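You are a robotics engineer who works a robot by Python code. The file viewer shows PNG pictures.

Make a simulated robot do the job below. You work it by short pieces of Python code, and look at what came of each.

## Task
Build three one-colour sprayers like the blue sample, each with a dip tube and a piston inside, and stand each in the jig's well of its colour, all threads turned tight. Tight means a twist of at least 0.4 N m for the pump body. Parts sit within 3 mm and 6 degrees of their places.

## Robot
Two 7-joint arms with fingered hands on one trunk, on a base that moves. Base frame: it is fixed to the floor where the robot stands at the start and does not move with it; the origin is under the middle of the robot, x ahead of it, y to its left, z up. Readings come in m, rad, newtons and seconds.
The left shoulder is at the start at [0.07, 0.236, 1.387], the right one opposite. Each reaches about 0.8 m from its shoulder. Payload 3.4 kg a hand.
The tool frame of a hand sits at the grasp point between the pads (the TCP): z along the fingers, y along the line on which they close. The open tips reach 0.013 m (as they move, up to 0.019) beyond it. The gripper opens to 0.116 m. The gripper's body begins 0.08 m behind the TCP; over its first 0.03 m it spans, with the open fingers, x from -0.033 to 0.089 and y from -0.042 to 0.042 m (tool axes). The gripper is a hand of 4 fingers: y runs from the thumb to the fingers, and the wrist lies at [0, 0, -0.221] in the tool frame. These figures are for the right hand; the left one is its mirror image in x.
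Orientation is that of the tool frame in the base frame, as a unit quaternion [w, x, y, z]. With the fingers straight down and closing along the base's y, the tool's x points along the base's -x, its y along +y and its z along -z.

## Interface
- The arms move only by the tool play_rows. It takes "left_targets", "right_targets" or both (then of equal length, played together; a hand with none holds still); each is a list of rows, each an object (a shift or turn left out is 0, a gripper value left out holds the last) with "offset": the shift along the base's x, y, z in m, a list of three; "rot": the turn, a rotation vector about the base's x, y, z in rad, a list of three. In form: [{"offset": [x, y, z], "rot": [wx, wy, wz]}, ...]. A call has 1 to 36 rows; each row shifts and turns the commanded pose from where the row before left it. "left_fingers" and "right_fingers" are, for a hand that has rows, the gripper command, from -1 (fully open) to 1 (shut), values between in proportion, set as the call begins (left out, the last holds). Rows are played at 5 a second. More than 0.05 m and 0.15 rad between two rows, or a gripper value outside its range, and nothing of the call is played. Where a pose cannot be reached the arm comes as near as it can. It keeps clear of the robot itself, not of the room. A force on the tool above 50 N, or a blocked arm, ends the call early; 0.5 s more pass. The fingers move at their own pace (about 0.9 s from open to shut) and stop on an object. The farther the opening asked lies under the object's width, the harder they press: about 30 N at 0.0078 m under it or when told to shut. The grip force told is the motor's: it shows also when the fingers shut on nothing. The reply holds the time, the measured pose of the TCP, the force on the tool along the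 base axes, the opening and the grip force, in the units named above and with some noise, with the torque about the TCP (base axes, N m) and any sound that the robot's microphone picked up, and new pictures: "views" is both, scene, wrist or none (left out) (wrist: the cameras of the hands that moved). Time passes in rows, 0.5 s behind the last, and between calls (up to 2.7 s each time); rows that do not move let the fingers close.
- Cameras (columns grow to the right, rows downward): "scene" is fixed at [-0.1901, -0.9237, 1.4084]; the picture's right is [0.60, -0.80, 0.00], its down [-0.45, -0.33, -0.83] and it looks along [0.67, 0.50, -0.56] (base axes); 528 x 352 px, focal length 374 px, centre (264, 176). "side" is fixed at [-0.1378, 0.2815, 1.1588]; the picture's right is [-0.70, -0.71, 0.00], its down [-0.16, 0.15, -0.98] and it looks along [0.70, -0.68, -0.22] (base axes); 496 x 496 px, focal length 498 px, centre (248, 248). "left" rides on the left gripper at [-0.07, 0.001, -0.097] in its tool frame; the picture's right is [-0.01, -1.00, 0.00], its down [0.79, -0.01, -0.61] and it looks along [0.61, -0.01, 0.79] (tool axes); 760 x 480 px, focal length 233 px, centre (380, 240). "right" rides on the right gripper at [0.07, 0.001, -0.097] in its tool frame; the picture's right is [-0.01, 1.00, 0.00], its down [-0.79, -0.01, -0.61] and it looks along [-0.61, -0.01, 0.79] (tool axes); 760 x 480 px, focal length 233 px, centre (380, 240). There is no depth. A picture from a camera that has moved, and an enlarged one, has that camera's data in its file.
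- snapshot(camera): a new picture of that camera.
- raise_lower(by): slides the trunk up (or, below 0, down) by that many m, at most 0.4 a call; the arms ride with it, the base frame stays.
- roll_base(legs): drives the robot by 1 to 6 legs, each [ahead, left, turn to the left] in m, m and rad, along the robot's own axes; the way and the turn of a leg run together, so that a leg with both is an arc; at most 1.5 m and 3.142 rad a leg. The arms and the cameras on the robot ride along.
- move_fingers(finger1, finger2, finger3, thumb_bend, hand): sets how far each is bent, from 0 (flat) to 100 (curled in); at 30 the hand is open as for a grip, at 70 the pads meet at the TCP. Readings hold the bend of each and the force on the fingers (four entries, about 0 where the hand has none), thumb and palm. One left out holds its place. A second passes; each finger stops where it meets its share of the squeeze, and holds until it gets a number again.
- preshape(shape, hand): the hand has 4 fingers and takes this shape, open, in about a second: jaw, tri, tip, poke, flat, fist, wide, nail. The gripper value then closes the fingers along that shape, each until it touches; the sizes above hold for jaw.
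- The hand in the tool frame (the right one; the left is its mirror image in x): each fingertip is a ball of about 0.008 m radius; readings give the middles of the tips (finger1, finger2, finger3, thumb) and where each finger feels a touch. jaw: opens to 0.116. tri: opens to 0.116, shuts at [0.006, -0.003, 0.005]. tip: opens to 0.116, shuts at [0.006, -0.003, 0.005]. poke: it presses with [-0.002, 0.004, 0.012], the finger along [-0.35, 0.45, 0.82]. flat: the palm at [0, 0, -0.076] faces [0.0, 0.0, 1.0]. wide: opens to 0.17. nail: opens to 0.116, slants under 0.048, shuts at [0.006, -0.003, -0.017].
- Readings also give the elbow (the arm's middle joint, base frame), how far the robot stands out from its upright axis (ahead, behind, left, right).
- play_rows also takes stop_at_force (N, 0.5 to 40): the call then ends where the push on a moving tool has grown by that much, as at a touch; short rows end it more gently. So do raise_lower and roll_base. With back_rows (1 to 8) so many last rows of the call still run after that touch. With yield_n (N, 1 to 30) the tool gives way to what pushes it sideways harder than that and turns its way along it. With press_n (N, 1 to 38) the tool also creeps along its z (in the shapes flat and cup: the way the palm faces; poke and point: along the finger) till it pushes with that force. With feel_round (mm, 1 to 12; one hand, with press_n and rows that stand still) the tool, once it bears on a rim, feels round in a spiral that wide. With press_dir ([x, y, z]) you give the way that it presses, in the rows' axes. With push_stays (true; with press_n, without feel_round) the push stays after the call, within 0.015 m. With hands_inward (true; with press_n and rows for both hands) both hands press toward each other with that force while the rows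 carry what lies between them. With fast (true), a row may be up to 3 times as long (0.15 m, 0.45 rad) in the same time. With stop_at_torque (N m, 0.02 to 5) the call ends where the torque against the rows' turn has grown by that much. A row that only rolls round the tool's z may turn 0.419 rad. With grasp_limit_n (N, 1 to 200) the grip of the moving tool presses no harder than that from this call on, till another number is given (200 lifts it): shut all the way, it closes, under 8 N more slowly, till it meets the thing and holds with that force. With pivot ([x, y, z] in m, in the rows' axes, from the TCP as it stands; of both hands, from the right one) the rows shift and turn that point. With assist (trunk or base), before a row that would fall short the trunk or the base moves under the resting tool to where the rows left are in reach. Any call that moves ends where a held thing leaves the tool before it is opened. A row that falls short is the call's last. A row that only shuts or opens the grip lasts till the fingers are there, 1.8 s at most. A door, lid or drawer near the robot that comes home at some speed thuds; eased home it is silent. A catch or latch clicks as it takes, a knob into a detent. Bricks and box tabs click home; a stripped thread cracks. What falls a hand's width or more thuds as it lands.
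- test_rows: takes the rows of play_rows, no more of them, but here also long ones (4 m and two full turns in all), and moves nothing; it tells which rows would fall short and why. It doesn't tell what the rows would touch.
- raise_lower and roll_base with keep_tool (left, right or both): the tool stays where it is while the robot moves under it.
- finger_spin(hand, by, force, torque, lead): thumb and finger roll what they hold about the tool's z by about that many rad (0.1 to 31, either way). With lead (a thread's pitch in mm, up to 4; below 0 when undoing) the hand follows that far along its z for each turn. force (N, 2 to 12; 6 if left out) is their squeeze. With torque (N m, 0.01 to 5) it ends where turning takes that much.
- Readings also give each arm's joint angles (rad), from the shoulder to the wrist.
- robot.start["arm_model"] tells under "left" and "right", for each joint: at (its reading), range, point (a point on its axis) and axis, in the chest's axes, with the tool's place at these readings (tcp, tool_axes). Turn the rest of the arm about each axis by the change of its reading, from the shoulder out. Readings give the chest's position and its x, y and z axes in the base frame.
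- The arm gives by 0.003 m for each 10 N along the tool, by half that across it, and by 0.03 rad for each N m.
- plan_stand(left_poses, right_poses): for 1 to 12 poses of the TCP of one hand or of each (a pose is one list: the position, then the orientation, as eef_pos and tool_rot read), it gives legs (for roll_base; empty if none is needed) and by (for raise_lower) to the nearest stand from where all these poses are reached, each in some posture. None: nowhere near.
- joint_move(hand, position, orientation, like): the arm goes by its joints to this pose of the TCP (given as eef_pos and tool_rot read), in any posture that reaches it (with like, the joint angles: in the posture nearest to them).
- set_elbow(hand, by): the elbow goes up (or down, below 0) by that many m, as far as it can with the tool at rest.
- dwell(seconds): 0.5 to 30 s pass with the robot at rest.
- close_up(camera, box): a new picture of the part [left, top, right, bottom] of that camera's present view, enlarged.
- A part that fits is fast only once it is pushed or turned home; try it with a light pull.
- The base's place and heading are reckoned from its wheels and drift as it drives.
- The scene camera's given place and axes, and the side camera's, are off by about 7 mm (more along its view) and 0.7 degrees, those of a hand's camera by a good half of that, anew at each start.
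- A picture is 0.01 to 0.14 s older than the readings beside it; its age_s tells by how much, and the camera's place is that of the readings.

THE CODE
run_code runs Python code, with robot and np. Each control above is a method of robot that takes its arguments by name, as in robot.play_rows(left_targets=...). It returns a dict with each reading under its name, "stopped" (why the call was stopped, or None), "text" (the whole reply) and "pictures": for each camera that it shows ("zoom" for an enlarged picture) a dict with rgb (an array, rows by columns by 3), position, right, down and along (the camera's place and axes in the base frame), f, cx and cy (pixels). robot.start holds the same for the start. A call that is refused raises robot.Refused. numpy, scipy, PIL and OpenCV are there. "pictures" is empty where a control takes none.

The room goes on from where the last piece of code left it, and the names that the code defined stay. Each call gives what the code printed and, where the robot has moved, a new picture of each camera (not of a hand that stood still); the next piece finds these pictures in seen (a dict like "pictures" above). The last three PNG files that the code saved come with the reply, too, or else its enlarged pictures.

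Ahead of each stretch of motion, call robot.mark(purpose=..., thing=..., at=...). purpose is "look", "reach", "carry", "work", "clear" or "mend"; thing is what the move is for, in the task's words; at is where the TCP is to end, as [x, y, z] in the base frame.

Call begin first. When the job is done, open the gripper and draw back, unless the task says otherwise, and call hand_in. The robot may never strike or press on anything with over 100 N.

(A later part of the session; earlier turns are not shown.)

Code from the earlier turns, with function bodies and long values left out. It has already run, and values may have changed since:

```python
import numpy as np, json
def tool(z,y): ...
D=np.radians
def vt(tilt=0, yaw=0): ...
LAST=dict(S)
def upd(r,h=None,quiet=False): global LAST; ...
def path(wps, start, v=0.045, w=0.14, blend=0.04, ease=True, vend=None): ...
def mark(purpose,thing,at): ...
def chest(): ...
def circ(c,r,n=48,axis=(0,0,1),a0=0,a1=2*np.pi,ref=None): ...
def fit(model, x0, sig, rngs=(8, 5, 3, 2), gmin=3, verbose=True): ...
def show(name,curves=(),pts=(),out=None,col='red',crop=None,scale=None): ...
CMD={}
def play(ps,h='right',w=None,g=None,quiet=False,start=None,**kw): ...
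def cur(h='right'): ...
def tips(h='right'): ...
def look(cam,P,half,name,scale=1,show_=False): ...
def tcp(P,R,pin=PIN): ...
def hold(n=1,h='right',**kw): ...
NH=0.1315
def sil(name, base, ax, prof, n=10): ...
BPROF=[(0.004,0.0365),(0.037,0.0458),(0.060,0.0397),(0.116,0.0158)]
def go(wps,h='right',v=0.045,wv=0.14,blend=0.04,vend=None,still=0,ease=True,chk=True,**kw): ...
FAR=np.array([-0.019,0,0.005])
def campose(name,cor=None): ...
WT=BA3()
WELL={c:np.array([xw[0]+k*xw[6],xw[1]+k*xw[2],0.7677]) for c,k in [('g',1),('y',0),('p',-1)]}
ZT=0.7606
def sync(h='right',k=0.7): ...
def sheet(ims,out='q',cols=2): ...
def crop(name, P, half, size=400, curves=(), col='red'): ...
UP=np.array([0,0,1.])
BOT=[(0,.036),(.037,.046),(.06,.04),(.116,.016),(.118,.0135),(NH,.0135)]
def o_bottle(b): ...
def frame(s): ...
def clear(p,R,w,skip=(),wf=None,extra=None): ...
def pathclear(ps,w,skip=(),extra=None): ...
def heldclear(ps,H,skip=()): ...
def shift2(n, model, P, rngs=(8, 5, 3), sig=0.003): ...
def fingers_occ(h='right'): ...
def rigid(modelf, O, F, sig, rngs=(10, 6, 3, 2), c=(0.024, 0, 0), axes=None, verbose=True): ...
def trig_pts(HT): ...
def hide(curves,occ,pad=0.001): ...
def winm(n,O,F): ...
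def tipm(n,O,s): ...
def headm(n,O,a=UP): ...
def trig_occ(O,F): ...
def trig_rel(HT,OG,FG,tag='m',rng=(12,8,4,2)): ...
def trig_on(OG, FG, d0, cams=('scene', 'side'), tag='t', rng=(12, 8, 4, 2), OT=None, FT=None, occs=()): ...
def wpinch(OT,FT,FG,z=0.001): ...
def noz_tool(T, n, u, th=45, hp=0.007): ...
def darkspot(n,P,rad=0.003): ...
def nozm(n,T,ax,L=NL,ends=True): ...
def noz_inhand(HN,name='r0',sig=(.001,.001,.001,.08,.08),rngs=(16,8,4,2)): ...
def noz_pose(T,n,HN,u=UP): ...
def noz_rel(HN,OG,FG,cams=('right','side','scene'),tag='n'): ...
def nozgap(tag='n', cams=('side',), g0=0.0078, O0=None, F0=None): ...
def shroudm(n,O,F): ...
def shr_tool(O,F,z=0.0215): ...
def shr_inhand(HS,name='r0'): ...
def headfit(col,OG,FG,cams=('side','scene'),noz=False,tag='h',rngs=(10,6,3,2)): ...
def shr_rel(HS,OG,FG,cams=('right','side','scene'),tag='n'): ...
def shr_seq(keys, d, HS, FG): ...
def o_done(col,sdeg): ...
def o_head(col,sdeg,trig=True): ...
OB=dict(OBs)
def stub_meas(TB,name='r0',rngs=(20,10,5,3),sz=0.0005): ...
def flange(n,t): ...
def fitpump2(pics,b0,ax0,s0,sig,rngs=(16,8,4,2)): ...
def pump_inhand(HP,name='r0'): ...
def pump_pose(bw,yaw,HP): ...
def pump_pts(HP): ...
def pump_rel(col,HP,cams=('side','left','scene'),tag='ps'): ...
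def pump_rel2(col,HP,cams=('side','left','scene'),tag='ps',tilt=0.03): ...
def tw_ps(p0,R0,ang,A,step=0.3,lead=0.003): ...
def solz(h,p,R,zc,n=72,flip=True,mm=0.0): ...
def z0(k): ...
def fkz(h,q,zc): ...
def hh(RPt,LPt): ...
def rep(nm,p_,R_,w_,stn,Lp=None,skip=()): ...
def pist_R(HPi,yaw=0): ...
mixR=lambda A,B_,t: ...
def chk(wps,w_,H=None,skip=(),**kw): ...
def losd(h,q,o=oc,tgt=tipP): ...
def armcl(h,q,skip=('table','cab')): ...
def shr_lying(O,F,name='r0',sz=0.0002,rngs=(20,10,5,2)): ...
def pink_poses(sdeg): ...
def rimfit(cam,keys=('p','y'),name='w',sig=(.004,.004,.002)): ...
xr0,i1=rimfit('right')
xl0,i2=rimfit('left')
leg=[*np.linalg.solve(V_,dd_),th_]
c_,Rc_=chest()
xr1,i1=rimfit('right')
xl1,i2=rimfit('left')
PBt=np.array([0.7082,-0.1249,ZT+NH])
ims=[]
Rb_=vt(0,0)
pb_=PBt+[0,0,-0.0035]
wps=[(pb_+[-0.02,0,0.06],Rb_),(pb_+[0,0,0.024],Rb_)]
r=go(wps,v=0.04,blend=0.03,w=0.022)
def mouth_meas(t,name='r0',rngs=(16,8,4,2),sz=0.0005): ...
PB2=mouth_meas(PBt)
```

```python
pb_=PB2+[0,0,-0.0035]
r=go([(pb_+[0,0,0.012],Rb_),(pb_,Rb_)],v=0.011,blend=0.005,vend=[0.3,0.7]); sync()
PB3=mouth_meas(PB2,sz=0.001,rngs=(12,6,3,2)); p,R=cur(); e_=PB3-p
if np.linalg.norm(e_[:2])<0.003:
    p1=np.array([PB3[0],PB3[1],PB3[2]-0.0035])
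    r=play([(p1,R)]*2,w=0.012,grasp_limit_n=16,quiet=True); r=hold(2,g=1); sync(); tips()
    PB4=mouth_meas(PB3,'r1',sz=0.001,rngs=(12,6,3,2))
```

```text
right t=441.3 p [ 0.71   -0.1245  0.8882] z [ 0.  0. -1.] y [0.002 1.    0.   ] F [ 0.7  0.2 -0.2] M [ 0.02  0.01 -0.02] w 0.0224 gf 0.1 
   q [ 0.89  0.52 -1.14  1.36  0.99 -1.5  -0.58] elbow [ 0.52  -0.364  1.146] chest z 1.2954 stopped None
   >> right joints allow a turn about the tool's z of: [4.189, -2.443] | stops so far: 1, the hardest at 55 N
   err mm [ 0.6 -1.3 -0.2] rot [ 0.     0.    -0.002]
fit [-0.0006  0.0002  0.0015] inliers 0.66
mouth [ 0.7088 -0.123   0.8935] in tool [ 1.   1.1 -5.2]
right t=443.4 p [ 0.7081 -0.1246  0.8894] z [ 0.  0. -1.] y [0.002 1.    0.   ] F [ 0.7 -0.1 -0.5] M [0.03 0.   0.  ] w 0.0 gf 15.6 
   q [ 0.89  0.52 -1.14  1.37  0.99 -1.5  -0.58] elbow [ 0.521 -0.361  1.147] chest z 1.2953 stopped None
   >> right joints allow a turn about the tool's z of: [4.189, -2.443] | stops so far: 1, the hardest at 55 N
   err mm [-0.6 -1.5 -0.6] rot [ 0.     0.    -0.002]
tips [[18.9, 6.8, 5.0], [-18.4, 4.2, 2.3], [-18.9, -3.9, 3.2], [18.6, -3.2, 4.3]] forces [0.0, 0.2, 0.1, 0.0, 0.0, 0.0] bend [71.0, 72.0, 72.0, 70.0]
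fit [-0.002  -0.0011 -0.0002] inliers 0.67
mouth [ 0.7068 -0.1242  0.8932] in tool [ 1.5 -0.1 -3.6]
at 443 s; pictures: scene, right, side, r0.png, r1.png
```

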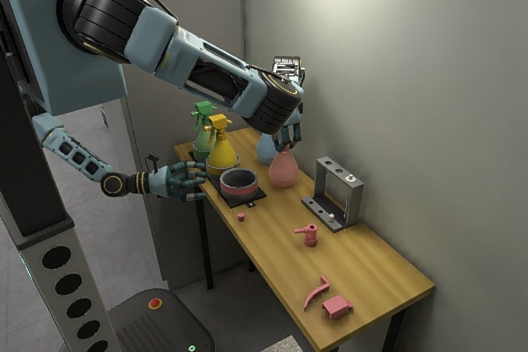

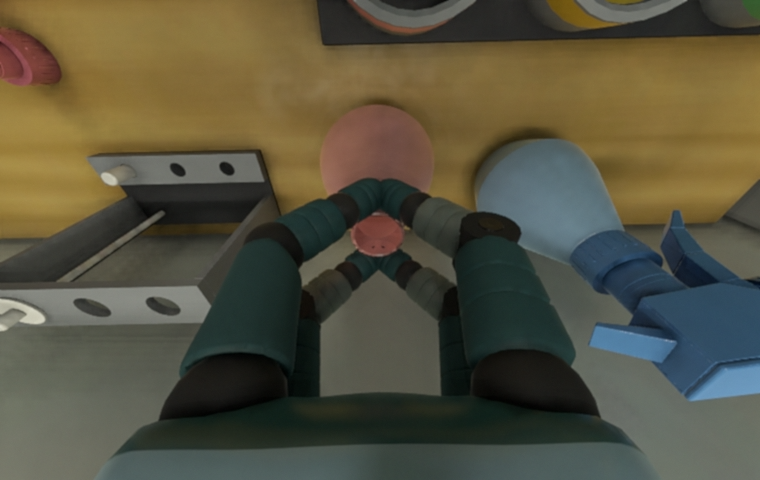

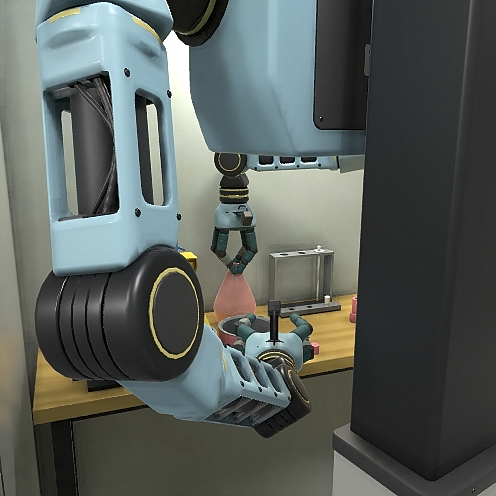

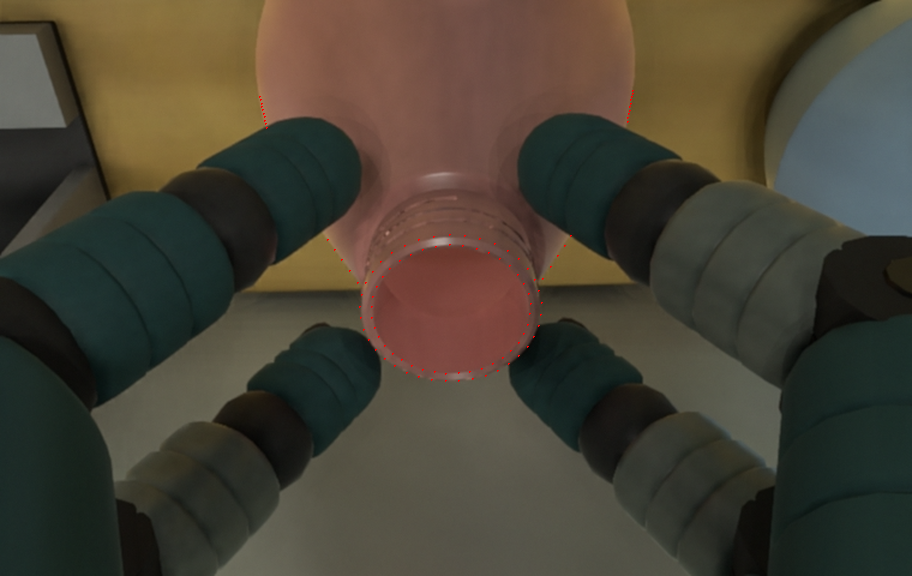

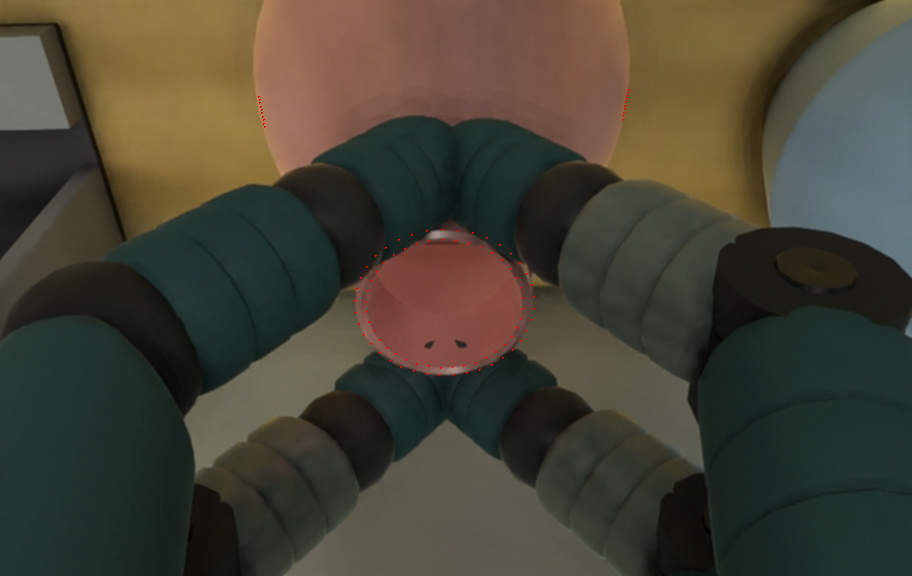

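```python
PBc=np.array([0.7080,-0.1238,ZT]); OB['pbot']=o_bottle(PBc)
pl2=PBc+[0,0,0.0615]
for w_ in (0.094,0.09,0.075):
    print(w_,{k:round(1000*v) for k,v in clear(pl2,Rb_,w_).items() if v<0.03},'well',{k:round(1000*v) for k,v in clear(WELL['p']+[0,0,0.0615],Rb_,w_,skip=('pbot',)).items() if v<0.03})
print(pathclear([(PBc+[0,0,h_],Rb_) for h_ in np.linspace(0.13,0.0615,8)],0.092))
for yw in (0,-20,20,-35): print(yw,{k:round(1000*v) for k,v in clear(WELL['p']+[0,0,0.0615],vt(0,yw),0.088,skip=('pbot',)).items() if v<0.03},{k:round(1000*v) for k,v in clear(pl2,vt(0,yw),0.092).items() if v<0.03})
```

```text
0.094 {'sample': 24, 'pbot': 7} well {'ybot': 11, 'wells': 4}
0.09 {'sample': 26, 'pbot': 7} well {'ybot': 13, 'wells': 4}
0.075 {'pbot': 0} well {'ybot': 20, 'wells': 3}
{'sample': 25, 'pbot': 7}
0 {'ybot': 14, 'wells': 4} {'sample': 25, 'pbot': 7}
-20 {'ybot': 8, 'wells': 4} {'sample': 26, 'pbot': 7}
20 {'ybot': 8, 'wells': 4} {'sample': 28, 'pbot': 7}
-35 {'ybot': 13, 'wells': 4} {'sample': 25, 'pbot': 7}
at 443 s; pictures: none, as the robot has not moved
```

```python
p,R=cur(); mark('reach','pink bottle',pl2)
ps=[(p,R)]*2+path([(pl2+[0,0,0.03],Rb_),(pl2,Rb_)],cur(),v=0.018,blend=0.01,vend=[0.3,0.6])
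r=play(ps,w=0.09); sync(); tips()
def bot_meas(base,ax=UP,cams=('right','left','side'),tag='b',rngs=(12,6,3,2),tilt=0.02):
    occ=np.concatenate([fingers_occ(h) for h in ('right','left')]); pics=[]
    for cam in cams: look(cam,base+ax*0.06,0.085,tag+cam); pics.append(tag+cam)
    def mod(O,F):
        a=F[:,2]; o=[]
        for n in pics:
            o+=sil(n,O,a,BPROF,14)
            if n!=tag+'right': o+=sil(n,O,a,[(0.119,0.0131),(NH,0.0131)],5)
        return hide(o,occ)
    F0=frame([1,0,0]) if ax is UP else tool(ax,[0,1,0])
    O,F,mm=rigid(mod,np.array(base),F0,(.003,.003,.003,tilt,tilt,.001),rngs,c=(0,0,0.06))
    sheet([crop(n,O+F[:,2]*0.06,0.085,520,[C for k,C in mm if k==n]) for n in pics],'q',3); p,R=cur(); print('base',O,'axis',np.round(F[:,2],3),'base in tool',np.round(1000*R.T@(O-p),1)); return O,F[:,2]
Ob,ab=bot_meas(PBc,tilt=0.003)
```

```text
right t=446.0 p [ 0.7074 -0.1228  0.8213] z [-0.002 -0.    -1.   ] y [ 0.002  1.    -0.   ] F [-1.2  0.1  0.2] M [ 0.   -0.01 -0.01] w 0.0902 gf 0.1 
   q [ 0.83  0.43 -1.18  1.16  0.94 -1.35 -0.65] elbow [ 0.51  -0.341  1.126] chest z 1.2954 stopped None
   >> right joints allow a turn about the tool's z of: [4.189, -2.443] | stops so far: 1, the hardest at 55 N
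   err mm [-0.6  1.  -0.8] rot [-0.     0.002 -0.002]
tips [[19.5, 52.7, 5.1], [-19.0, 53.6, 4.8], [-18.9, -52.9, 4.6], [18.9, -52.5, 4.6]] forces [0.1, 0.0, 0.0, 0.0, 0.0, 0.1] bend [39.0, 39.0, 39.0, 39.0]
fit [-0.2 -4.9  2.4] [-0. -0.  0.] [] inliers 0.18
base [ 0.7078 -0.1287  0.763 ] axis [-0.  0.  1.] base in tool [-0.3 -5.6 58.6]
at 446 s; pictures: scene, right, side, q.png
```

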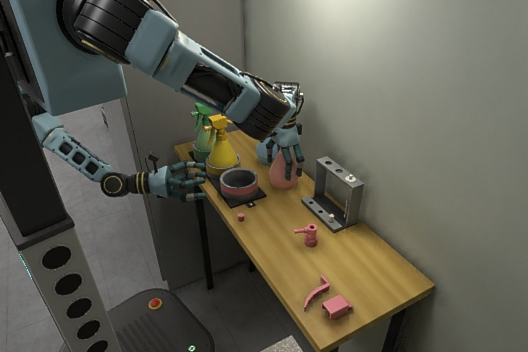

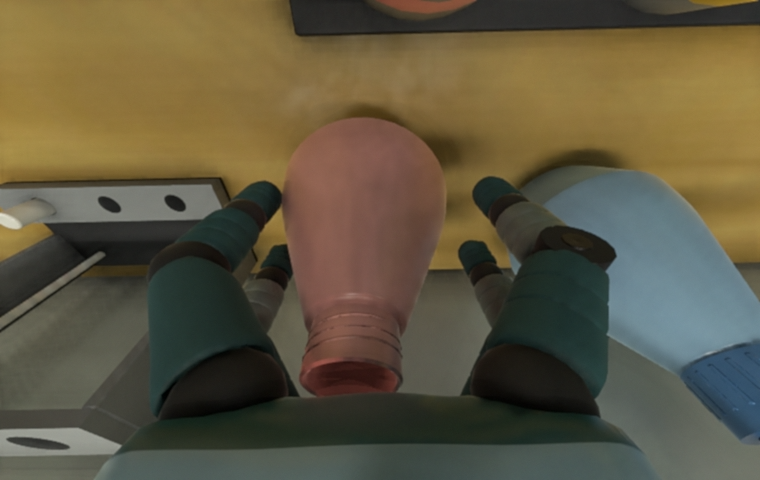

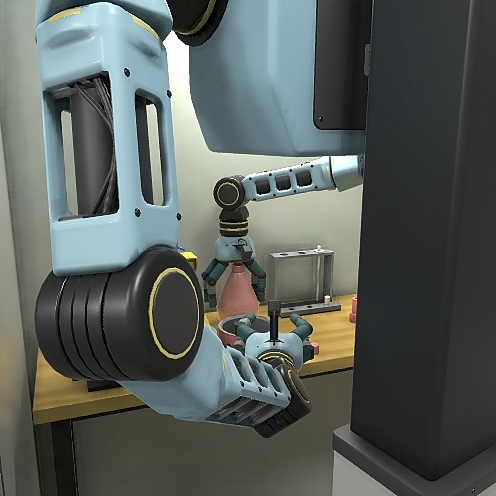

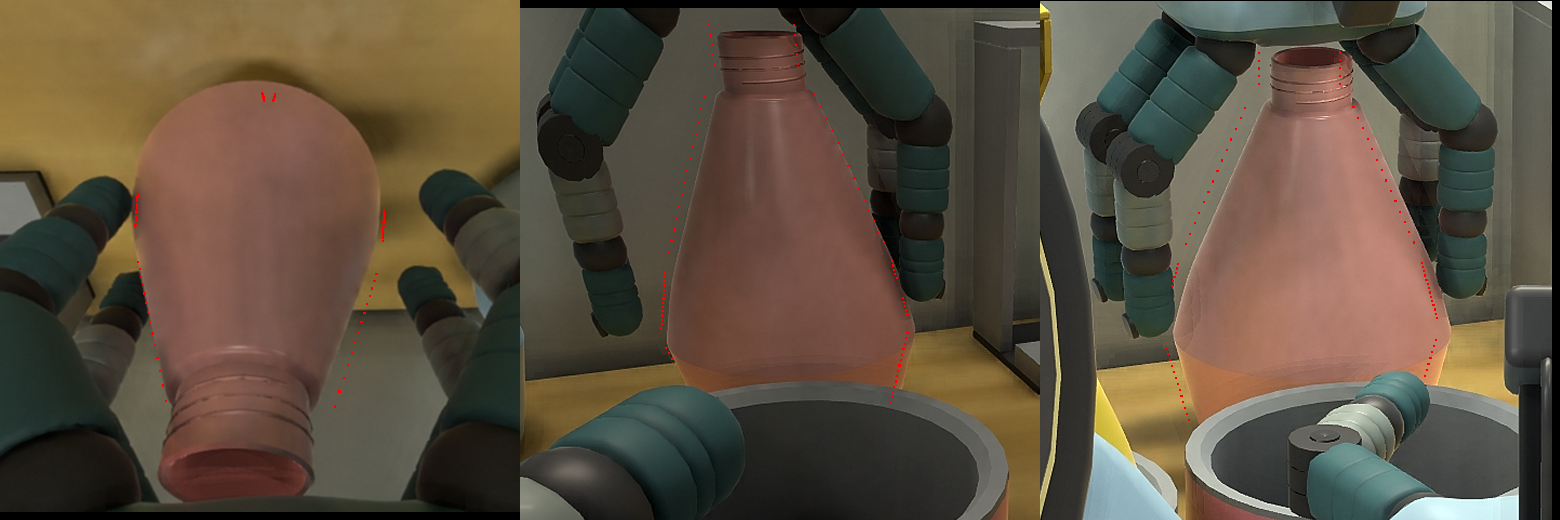

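```python
Ob,ab=bot_meas(PBc+[0,-0.008,0],tilt=0.003,rngs=(16,8,4,2))
```

```text
fit [-3.4  0.2  0.8] [ 0. -0. -0.] [] inliers 0.38
base [ 0.7046 -0.1316  0.7614] axis [-0. -0.  1.] base in tool [ 3.  -8.5 60.1]
at 446 s; pictures: q.png
```

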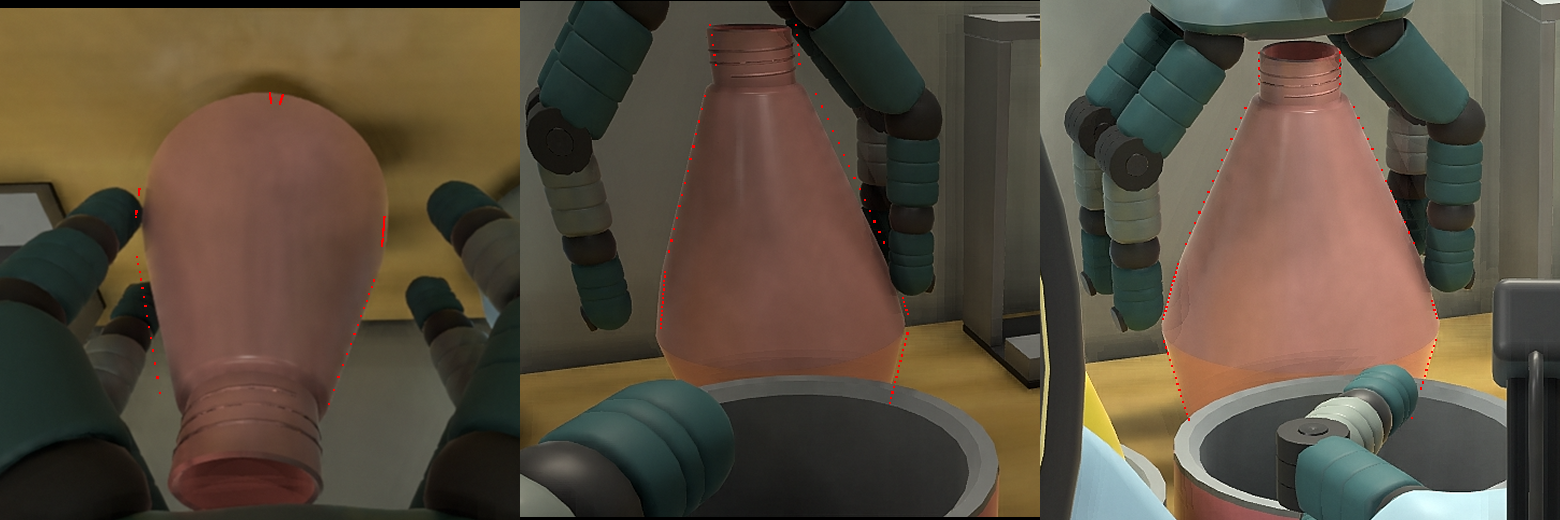

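```python
def bot_tri(base,ax=UP,cams=('right','left','side','scene'),tag='b',rngs=(20,10,5,2),new=True):
    occ=np.concatenate([fingers_occ(h) for h in ('right','left')]); A=[]; b=[]; ims=[]; base=np.array(base); c=base+ax*0.07
    for cam in cams:
        n=tag+cam
        if new: look(cam,c,0.085,n)
        m=sil(n,base,ax,BPROF[1:],14)+sil(n,base,ax,[(0.119,0.0131),(NH,0.0131)],6)
        if cam=='right': m+=[(n,circ(base+ax*0.037,0.0458,30,ax,-1.3,1.3,campose(n)[0]-base))]
        else: m+=[(n,circ(base+ax*NH,0.0131,14,ax,0.6*np.pi,1.4*np.pi,campose(n)[0]-base))]
        m=hide(m,occ); x,e1,e2=shift2(n,lambda d:[(k,C+d) for k,C in m],c,rngs=rngs); print(cam,np.round(1000*x,1),np.round(e1,2),np.round(e2,2))
        A+=[e1,e2]; b+=[x[0],x[1]+(0.002 if cam=='left' else 0)]; ims.append(crop(n,c,0.085,400,[C+e1*x[0]+e2*x[1] for _,C in m]))
    sheet(ims,'q',4); A=np.array(A); d=np.linalg.lstsq(A,np.array(b),rcond=None)[0]; p,R=cur(); print('base',base+d,'res',np.round(1000*(A@d-b),1),'in tool',np.round(1000*R.T@(base+d-p),1)); return base+d
Ob=bot_tri(np.array([0.707,-0.131,ZT]))
```

```text
right [-0.6 -2.5] [-0.13 -0.99  0.  ] [ 0.78 -0.11  0.62]
left [-0.7 -0.8] [-0.18 -0.98  0.  ] [ 0.23 -0.04  0.97]
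side [ 1.5 -0.2] [-0.33 -0.94  0.  ] [ 0.29 -0.1   0.95]
scene [-4.2 -8.3] [ 0.84 -0.54  0.  ] [0.28 0.45 0.85]
base [ 0.703  -0.1312  0.7597] res [ 1.3 -1.1  1.6 -3.  -0.1 -1.8  0.9  6.3] in tool [ 4.6 -8.1 61.9]
at 446 s; pictures: q.png
```

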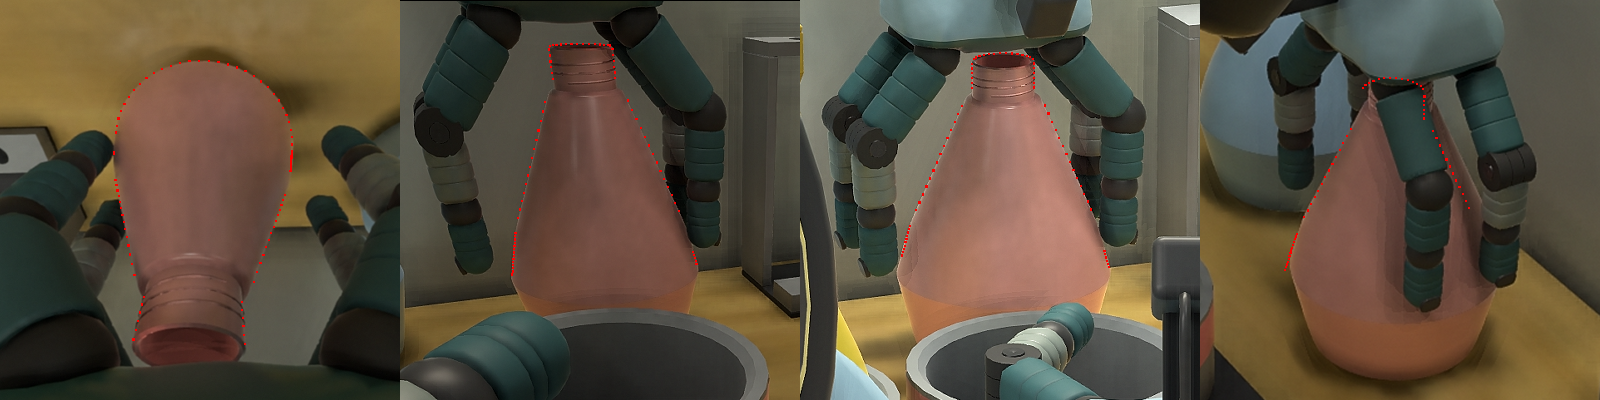

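```python
Ob=np.array([0.7040,-0.1302,ZT]); p,R=cur(); p1=Ob+[0,0,0.0612]
r=play([(p+(p1-p)*0.7,R),(p1,R)],w=0.082,grasp_limit_n=5); sync()
O2_=bot_tri(Ob,cams=('right',),rngs=(12,6,3,2)); print(O2_-Ob)
r=hold(3,g=1); sync(); tips(); 
O3_=bot_tri(Ob,cams=('right','left','side'),rngs=(12,6,3,2))
```

```text
right t=447.1 p [ 0.704  -0.1288  0.8219] z [ 0.  0. -1.] y [0.002 1.    0.   ] F [-0.7 -0.1  0.5] M [ 0.01 -0.02 -0.02] w 0.0792 gf 0.0 
   q [ 0.81  0.46 -1.17  1.21  0.94 -1.35 -0.64] elbow [ 0.51  -0.35   1.127] chest z 1.2954 stopped None
   >> right joints allow a turn about the tool's z of: [4.189, -2.443] | stops so far: 1, the hardest at 55 N
   err mm [-0.   1.4  0.1] rot [ 0.    -0.001 -0.002]
right [-1.8  1.2] [-0.03 -1.    0.  ] [ 0.79 -0.03  0.62]
base [ 0.705  -0.1284  0.7614] res [0. 0.] in tool [-1.1  0.8 60.5]
[0.001  0.0018 0.0008]
right t=448.4 p [ 0.7037 -0.1292  0.822 ] z [ 0.  0. -1.] y [0.002 1.    0.   ] F [0.5 0.2 0.6] M [-0.01 -0.02 -0.01] w 0.0677 gf 5.6 
   q [ 0.81  0.46 -1.17  1.21  0.94 -1.35 -0.64] elbow [ 0.51  -0.35   1.127] chest z 1.2954 stopped None
   >> right joints allow a turn about the tool's z of: [4.189, -2.443] | stops so far: 1, the hardest at 55 N
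   err mm [-0.2 -0.   0.1] rot [ 0.    -0.    -0.001]
tips [[19.2, 42.0, 5.0], [-18.5, 43.0, 5.6], [-18.2, -42.9, 4.5], [19.4, -41.3, 5.0]] forces [3.3, 4.2, 3.9, 0.0, 3.9, 0.0] bend [46.0, 46.0, 46.0, 47.0]
right [-1.4  1.6] [-0.03 -1.    0.  ] [ 0.79 -0.03  0.62]
left [-0.2 -0.8] [-0.18 -0.98  0.  ] [ 0.23 -0.04  0.97]
side [1.6 0.2] [-0.33 -0.94  0.  ] [ 0.29 -0.1   0.95]
base [ 0.7042 -0.1302  0.7616] res [ 1.4 -0.8  0.2 -0.2 -1.7  0.8] in tool [-0.4 -1.  60.4]
at 448 s; pictures: scene, right, left, side, q.png
```

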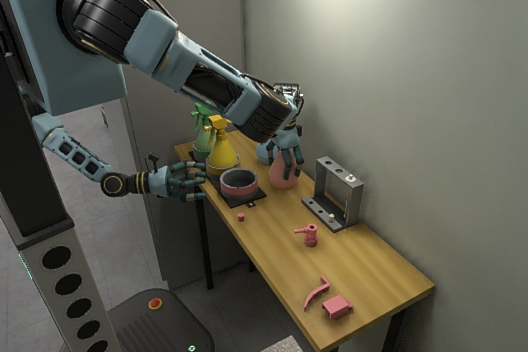

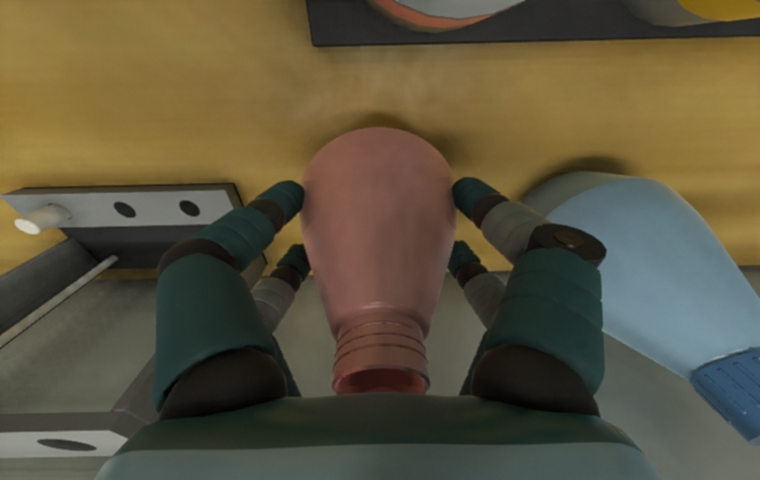

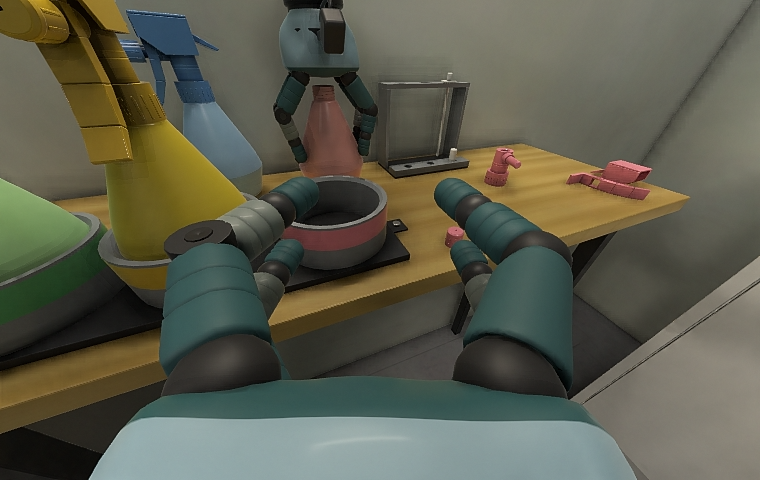

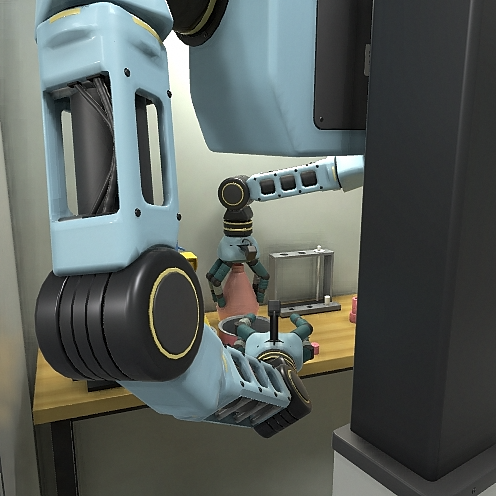

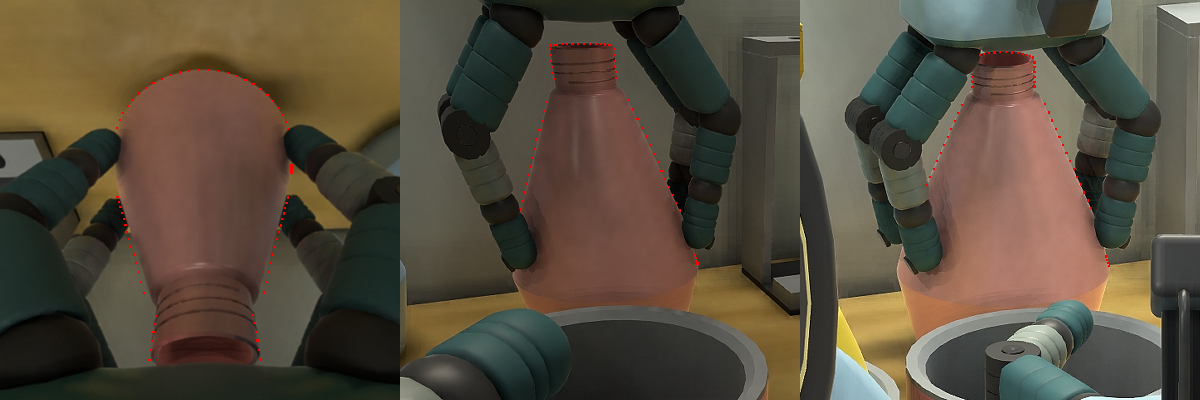

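```python
p,R=cur(); HBp=R.T@(O3_-p)
mark('carry','pink bottle',WELL['p']+[0,0,0.0612])
r=go([(p+[-0.002,0,0.03],R)],v=0.015,vend=[0.6]); sync(); tips()
p,R=cur(); O4_=bot_tri(p+R@HBp,cams=('right','left','side'),rngs=(12,6,3,2))
```

```text
right t=449.6 p [ 0.7023 -0.1309  0.8511] z [-0.001 -0.004 -1.   ] y [ 0.002  1.    -0.004] F [ 0.7 -0.8  0.6] M [0.01 0.   0.01] w 0.0677 gf 5.2 
   q [ 0.83  0.51 -1.15  1.32  0.95 -1.43 -0.6 ] elbow [ 0.51  -0.362  1.134] chest z 1.2953 stopped None
   >> right joints allow a turn about the tool's z of: [4.189, -2.443] | stops so far: 1, the hardest at 55 N
   err mm [ 0.5 -1.6 -0.9] rot [-0.004  0.001 -0.001]
tips [[19.2, 42.0, 5.0], [-18.5, 43.0, 5.6], [-18.2, -42.9, 4.5], [19.4, -41.3, 5.0]] forces [3.3, 4.2, 3.7, 0.0, 3.8, 0.0] bend [46.0, 46.0, 46.0, 47.0]
right [-1.6  1.2] [-0.04 -1.    0.  ] [ 0.78 -0.03  0.62]
left [-1.5 -1.3] [-0.18 -0.98  0.  ] [ 0.15 -0.03  0.99]
side [ 0.7 -1. ] [-0.33 -0.94  0.  ] [ 0.27 -0.09  0.96]
base [ 0.7031 -0.1307  0.791 ] res [ 0.8 -0.7  0.6 -0.6 -1.6  1.1] in tool [-1.  -0.2 60.3]
at 450 s; pictures: scene, right, side, q.png
```

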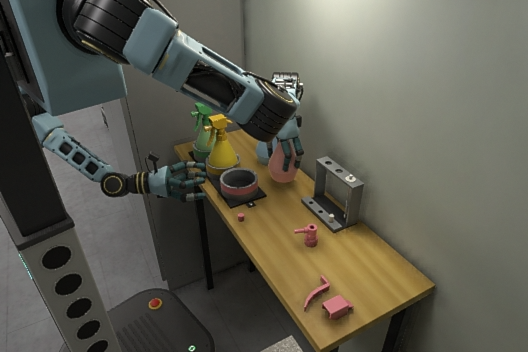

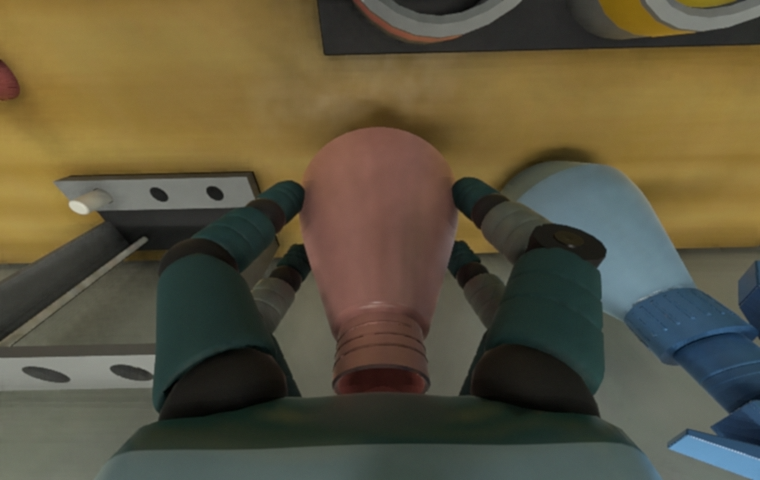

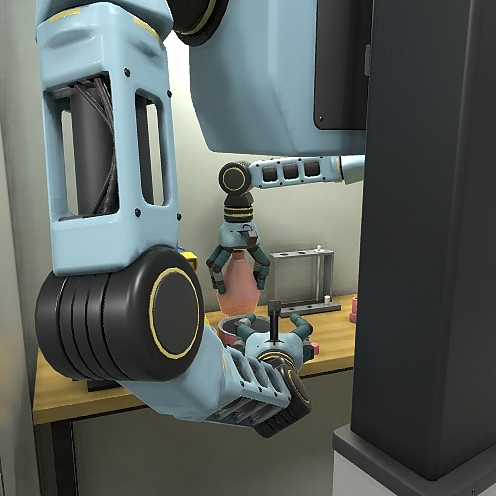

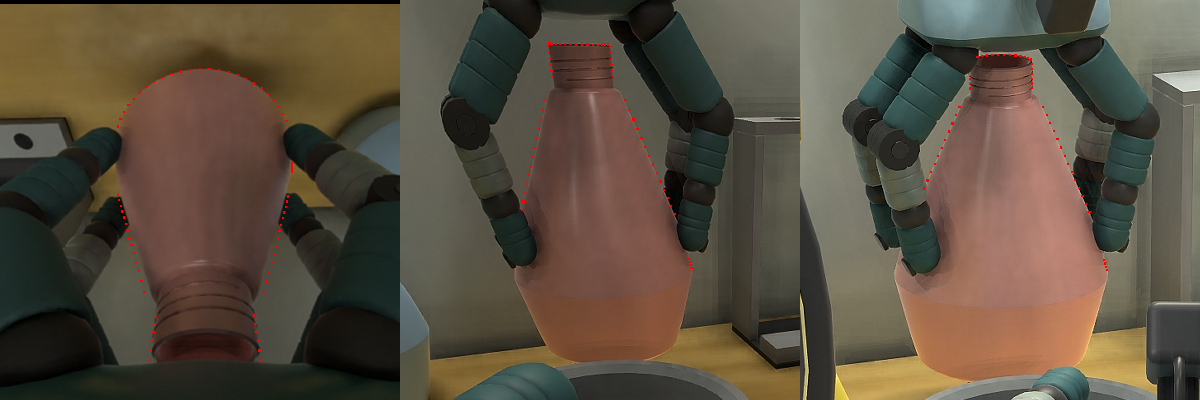

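```python
OB.pop('pbot',None); p,R=cur(); HBp=np.array([-0.001,0.0003,0.0605])
pw0=WELL['p']-Rb_@HBp
wps=[(np.array([p[0]-0.01,p[1],0.897]),Rb_),(np.array([pw0[0],pw0[1],0.897]),Rb_),(pw0+[0,0,0.034],Rb_)]
Hb=[[*(HBp+[r_*np.cos(a),r_*np.sin(a),-h_]),0] for h_,r_ in ((0,0.036),(0.015,0.04),(0.037,0.046)) for a in np.linspace(0,6.28,16)]
ps=chk(wps,0.07,Hb,v=0.028,blend=[0.018,0.014,0])
print([heldclear([x_],Hb).get('wells') for x_ in ps])
r=go(wps,v=0.028,blend=[0.018,0.014,0]); sync(); tips()
p,R=cur(); O4_=bot_tri(p+R@HBp,cams=('right','left','side','scene'),rngs=(10,6,3,2))
xr2,i1=rimfit('right',keys=('p',)); i1.save('w1.png')
```

```text
10 hand {} held {'wells': 0} left 53
[0.7, 0.74, 0.75, 0.74, 0.75, 0.7, 0.63, 0.65, 0.68, 0.69]
every row is in reach
[None, None, None, 24, 24, 24, 23, 6, 0, 0]
right t=452.0 p [ 0.5701 -0.1022  0.8633] z [ 0.  0. -1.] y [-0.006  1.     0.   ] F [ 0.5  0.  -0.1] M [-0.01 -0.   -0.03] w 0.0676 gf 4.8 
   q [ 0.69  0.61 -1.24  1.83  0.84 -1.53 -0.22] elbow [ 0.485 -0.395  1.115] chest z 1.2961 stopped None
   >> right joints allow a turn about the tool's z of: [4.014, -2.967] | stops so far: 1, the hardest at 55 N
   err mm [0.6 0.6 1.1] rot [0.    0.    0.006]
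tips [[19.2, 42.0, 5.0], [-18.5, 43.0, 5.6], [-18.2, -42.9, 4.5], [19.4, -41.3, 5.0]] forces [3.3, 4.1, 3.8, 0.0, 3.7, 0.0] bend [46.0, 46.0, 46.0, 47.0]
right [-0.2  0.5] [-0.01 -1.    0.  ] [ 0.78 -0.01  0.63]
left [-0.5 -3.3] [-0.16 -0.99  0.  ] [ 0.19 -0.03  0.98]
side [ 0.8 -1.2] [-0.35 -0.94  0.  ] [ 0.29 -0.11  0.95]
scene [ 0.1 -0.8] [ 0.91 -0.41  0.  ] [0.21 0.47 0.86]
base [ 0.5714 -0.1021  0.8014] res [ 0.2 -0.9  0.5  0.3 -0.9  0.3  0.3 -0. ] in tool [-1.5  0.3 61.6]
fit [ 0.0005  0.0006 -0.0013] inliers 0.38
at 452 s; pictures: scene, right, side, q.png, w1.png
```

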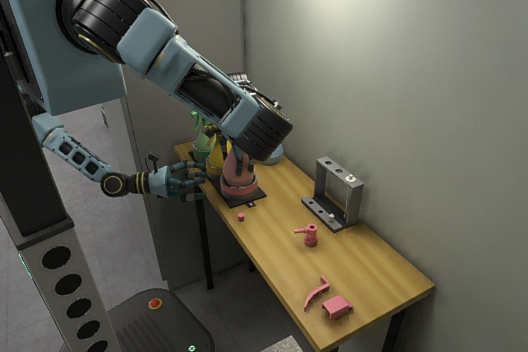

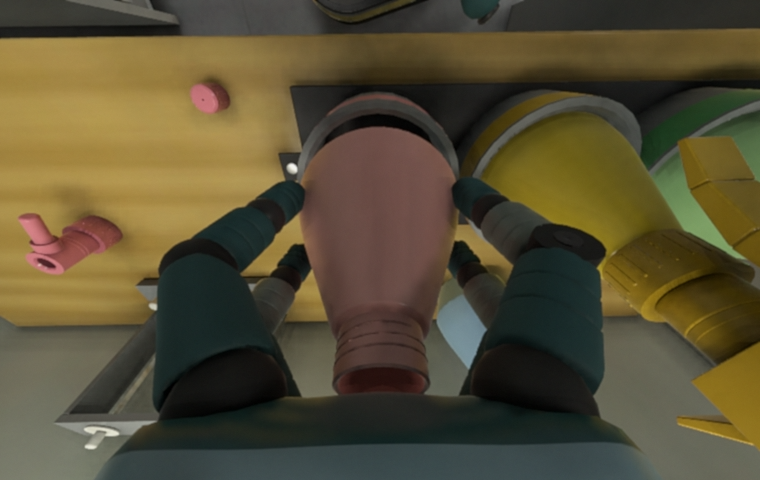

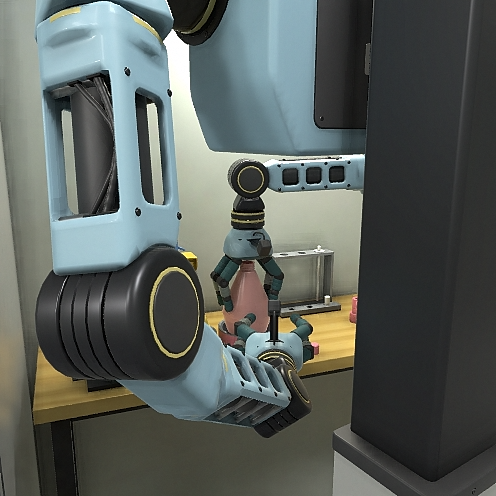

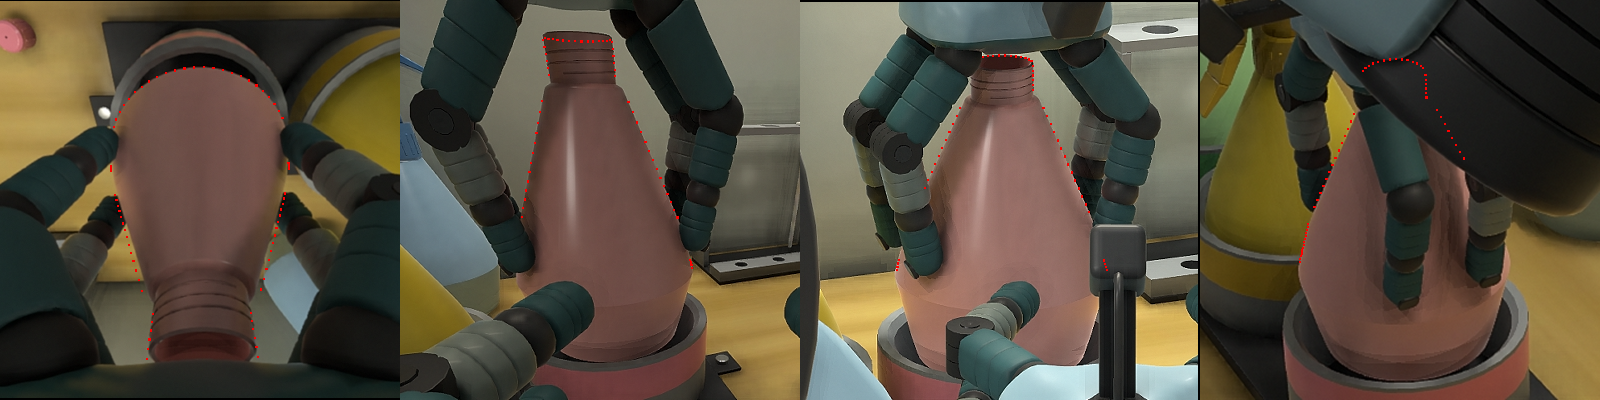

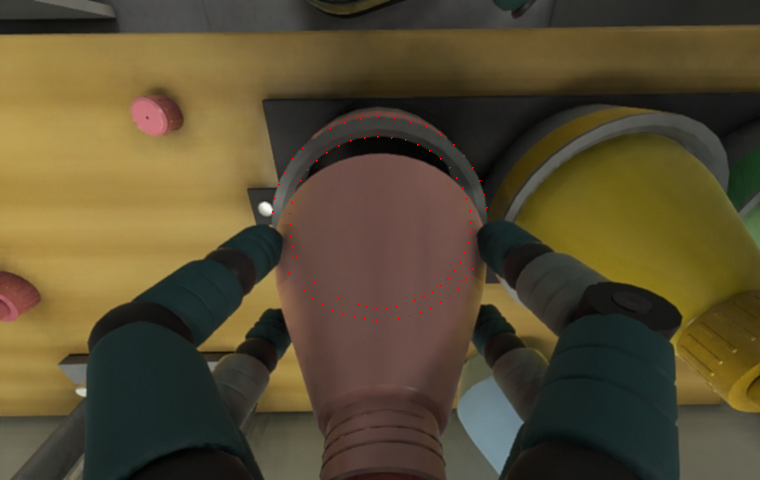

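```python
p,R=cur(); dz_=O4_[2]-WELL['p'][2]+0.0012
ps=[(p+[-0.0006,-0.0002,-dz_*f],R) for f in (0.14,0.28,0.42,0.56,0.7,0.83,0.93,1.0)]
r=play(ps,stop_at_force=4); sync(); tips()
p,R=cur(); O4_=bot_tri(WELL['p'],cams=('right','left','side','scene'),rngs=(10,6,3,2))
```

```text
right t=454.4 p [ 0.5698 -0.1028  0.83  ] z [ 0.  0. -1.] y [-0.006  1.     0.   ] F [0.5 1.  0.6] M [-0.02 -0.01  0.01] w 0.0672 gf 5.1 
   q [ 0.65  0.58 -1.27  1.74  0.8  -1.45 -0.24] elbow [ 0.48  -0.387  1.109] chest z 1.296 stopped stopped in row 8 (right hand): the force on the tool changed by as much as was asked; the commanded pose now lies on the row's line, as far along as the tool got
   >> right joints allow a turn about the tool's z of: [4.014, -2.967] | stops so far: 1, the hardest at 55 N | stopped in row 8 (right hand): the force on the tool changed by as much as was asked; the commanded pose now lies on the row's line, as far along as the tool got
tips [[19.2, 42.0, 5.0], [-18.5, 43.0, 5.6], [-18.2, -42.9, 4.5], [19.4, -41.3, 5.0]] forces [3.3, 4.3, 3.9, 0.1, 4.0, 0.1] bend [47.0, 46.0, 46.0, 47.0]
right [-0.3 -1.5] [-0.01 -1.    0.  ] [ 0.79 -0.01  0.62]
left [-0.8 -0.1] [-0.16 -0.99  0.  ] [ 0.34 -0.06  0.94]
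side [ 0.9 -0.3] [-0.35 -0.94  0.  ] [ 0.33 -0.12  0.94]
scene [-0.8 -0.6] [ 0.91 -0.41  0.  ] [0.22 0.49 0.84]
base [ 0.5692 -0.1025  0.7683] res [ 0.2  0.8  0.9 -1.7 -0.5  0.4 -0.5  0.9] in tool [ 0.6  0.3 61.7]
at 454 s; pictures: scene, right, left, side, q.png
```

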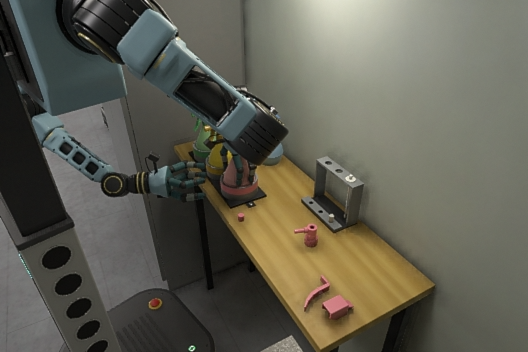

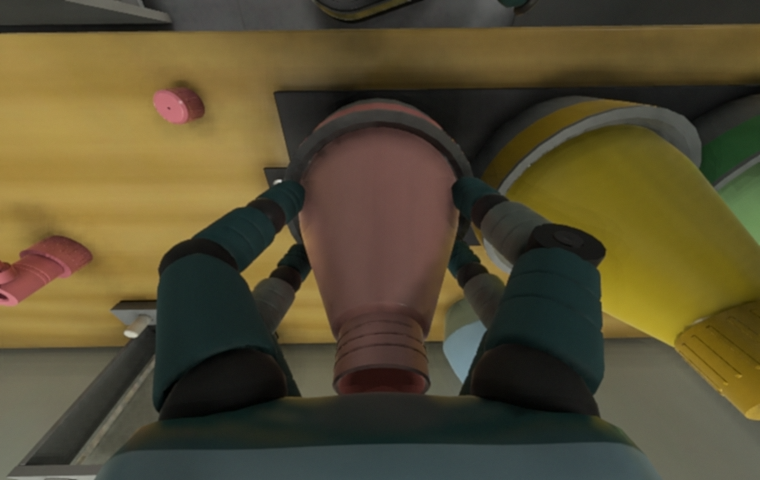

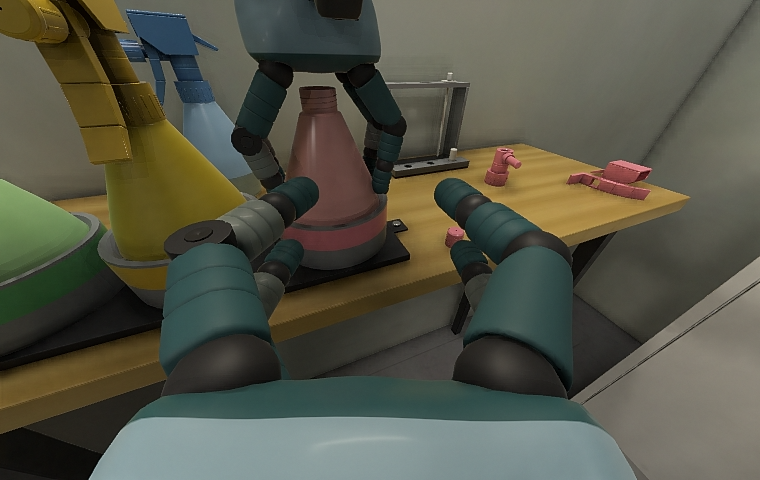

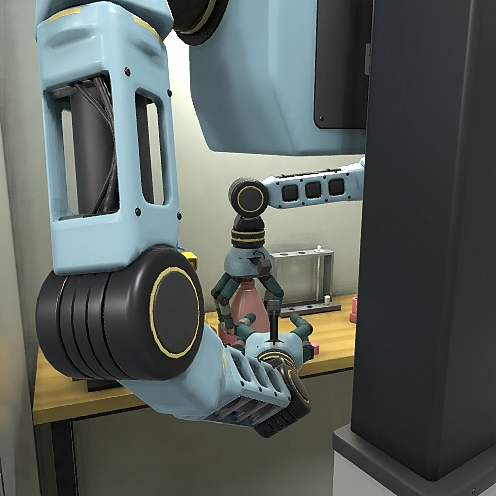

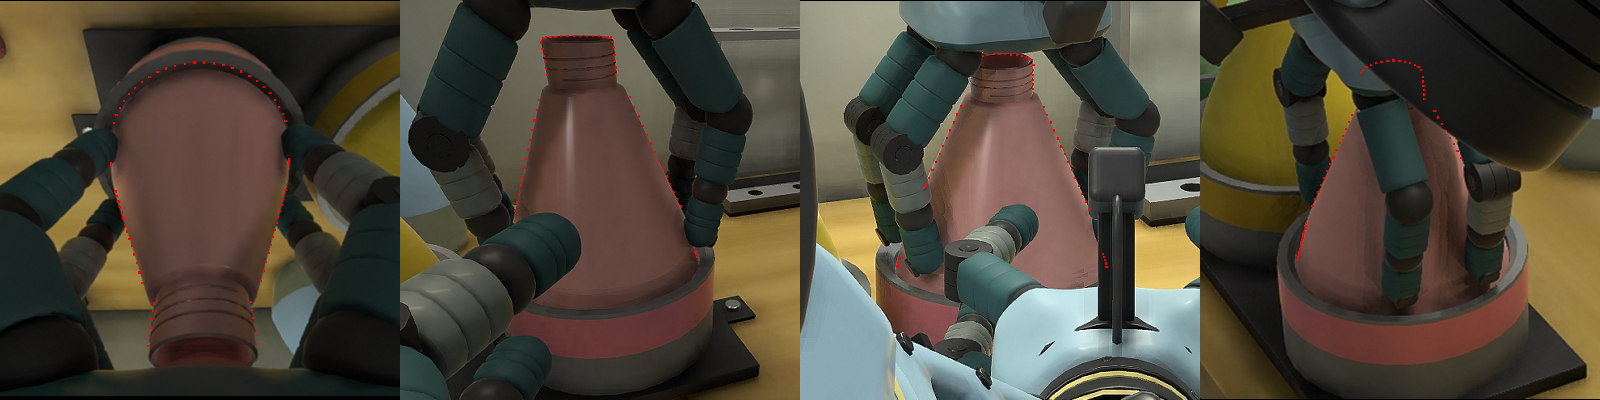

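```python
OB['pbot']=o_bottle(WELL['p']); p,R=cur()
T3=np.array(WT['t3']); ptk=np.array([*tcp(T3,Rb_,FAR)[:2],0.906]); print(ptk)
ps=[(p,R)]*2+path([(p+[0,0,0.05],R),(p+[0.002,-0.003,0.10],R)],cur(),v=0.035,vend=[1.0]); print(pathclear(ps,0.082))
mark('clear','pink bottle',ps[-1][0])
r=play(ps,w=0.082,quiet=True)
wps=[(np.array([0.61,-0.18,0.955]),Rb_),(ptk+[-0.025,0.02,0.05],Rb_),(ptk+[0,0,0.022],Rb_)]
ps=chk(wps,0.03,v=0.045,blend=[0.04,0.025,0])
mark('reach','dip tube for the pink sprayer',ptk)
r=go(wps,v=0.045,blend=[0.04,0.025,0],w=0.015); sync()
T3m=stub_meas(T3)
Opb=bot_tri(WELL['p'],cams=('left','side','scene'),rngs=(10,6,3,2))
```

```text
[ 0.7405 -0.3524  0.906 ]
{'ybot': 17, 'wells': 4, 'pbot': 3}
10 hand {'wall': 11, 'rack': 24, 'pbot': 22} held None left 94
[0.53, 0.51, 0.51, 0.55, 0.62, 0.65, 0.64, 0.45, 0.34, 0.3]
every row is in reach
right t=459.9 p [ 0.7403 -0.351   0.9284] z [ 0.002  0.002 -1.   ] y [0.    1.    0.002] F [-0.1 -1.3  1.1] M [-0.01 -0.01 -0.03] w 0.016 gf 0.0 
   q [ 0.77  1.03 -0.92  1.46  1.2  -1.46 -1.  ] elbow [ 0.47  -0.494  1.194] chest z 1.2966 stopped None
   >> right joints allow a turn about the tool's z of: [5.061, -1.92] | stops so far: 1, the hardest at 55 N
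   err mm [-0.1  1.4  0.4] rot [ 0.002 -0.002 -0.   ]
fit [0.0009 0.0007 0.0007] inliers 0.93
stub top [ 0.7603 -0.3518  0.9033] in tool [-20.   -0.4  25. ]
left [-1.  -0.6] [-0.16 -0.99  0.  ] [ 0.34 -0.05  0.94]
side [0.3 0.6] [-0.35 -0.94  0.  ] [ 0.33 -0.12  0.94]
scene [0.1 0.8] [ 0.91 -0.41  0.  ] [0.22 0.49 0.84]
base [ 0.5707 -0.1023  0.7686] res [ 0.7 -0.5 -0.6  0.3 -0.1  0.2] in tool [169.8 249.  159.8]
at 460 s; pictures: scene, right, side, r0.png, q.png
```

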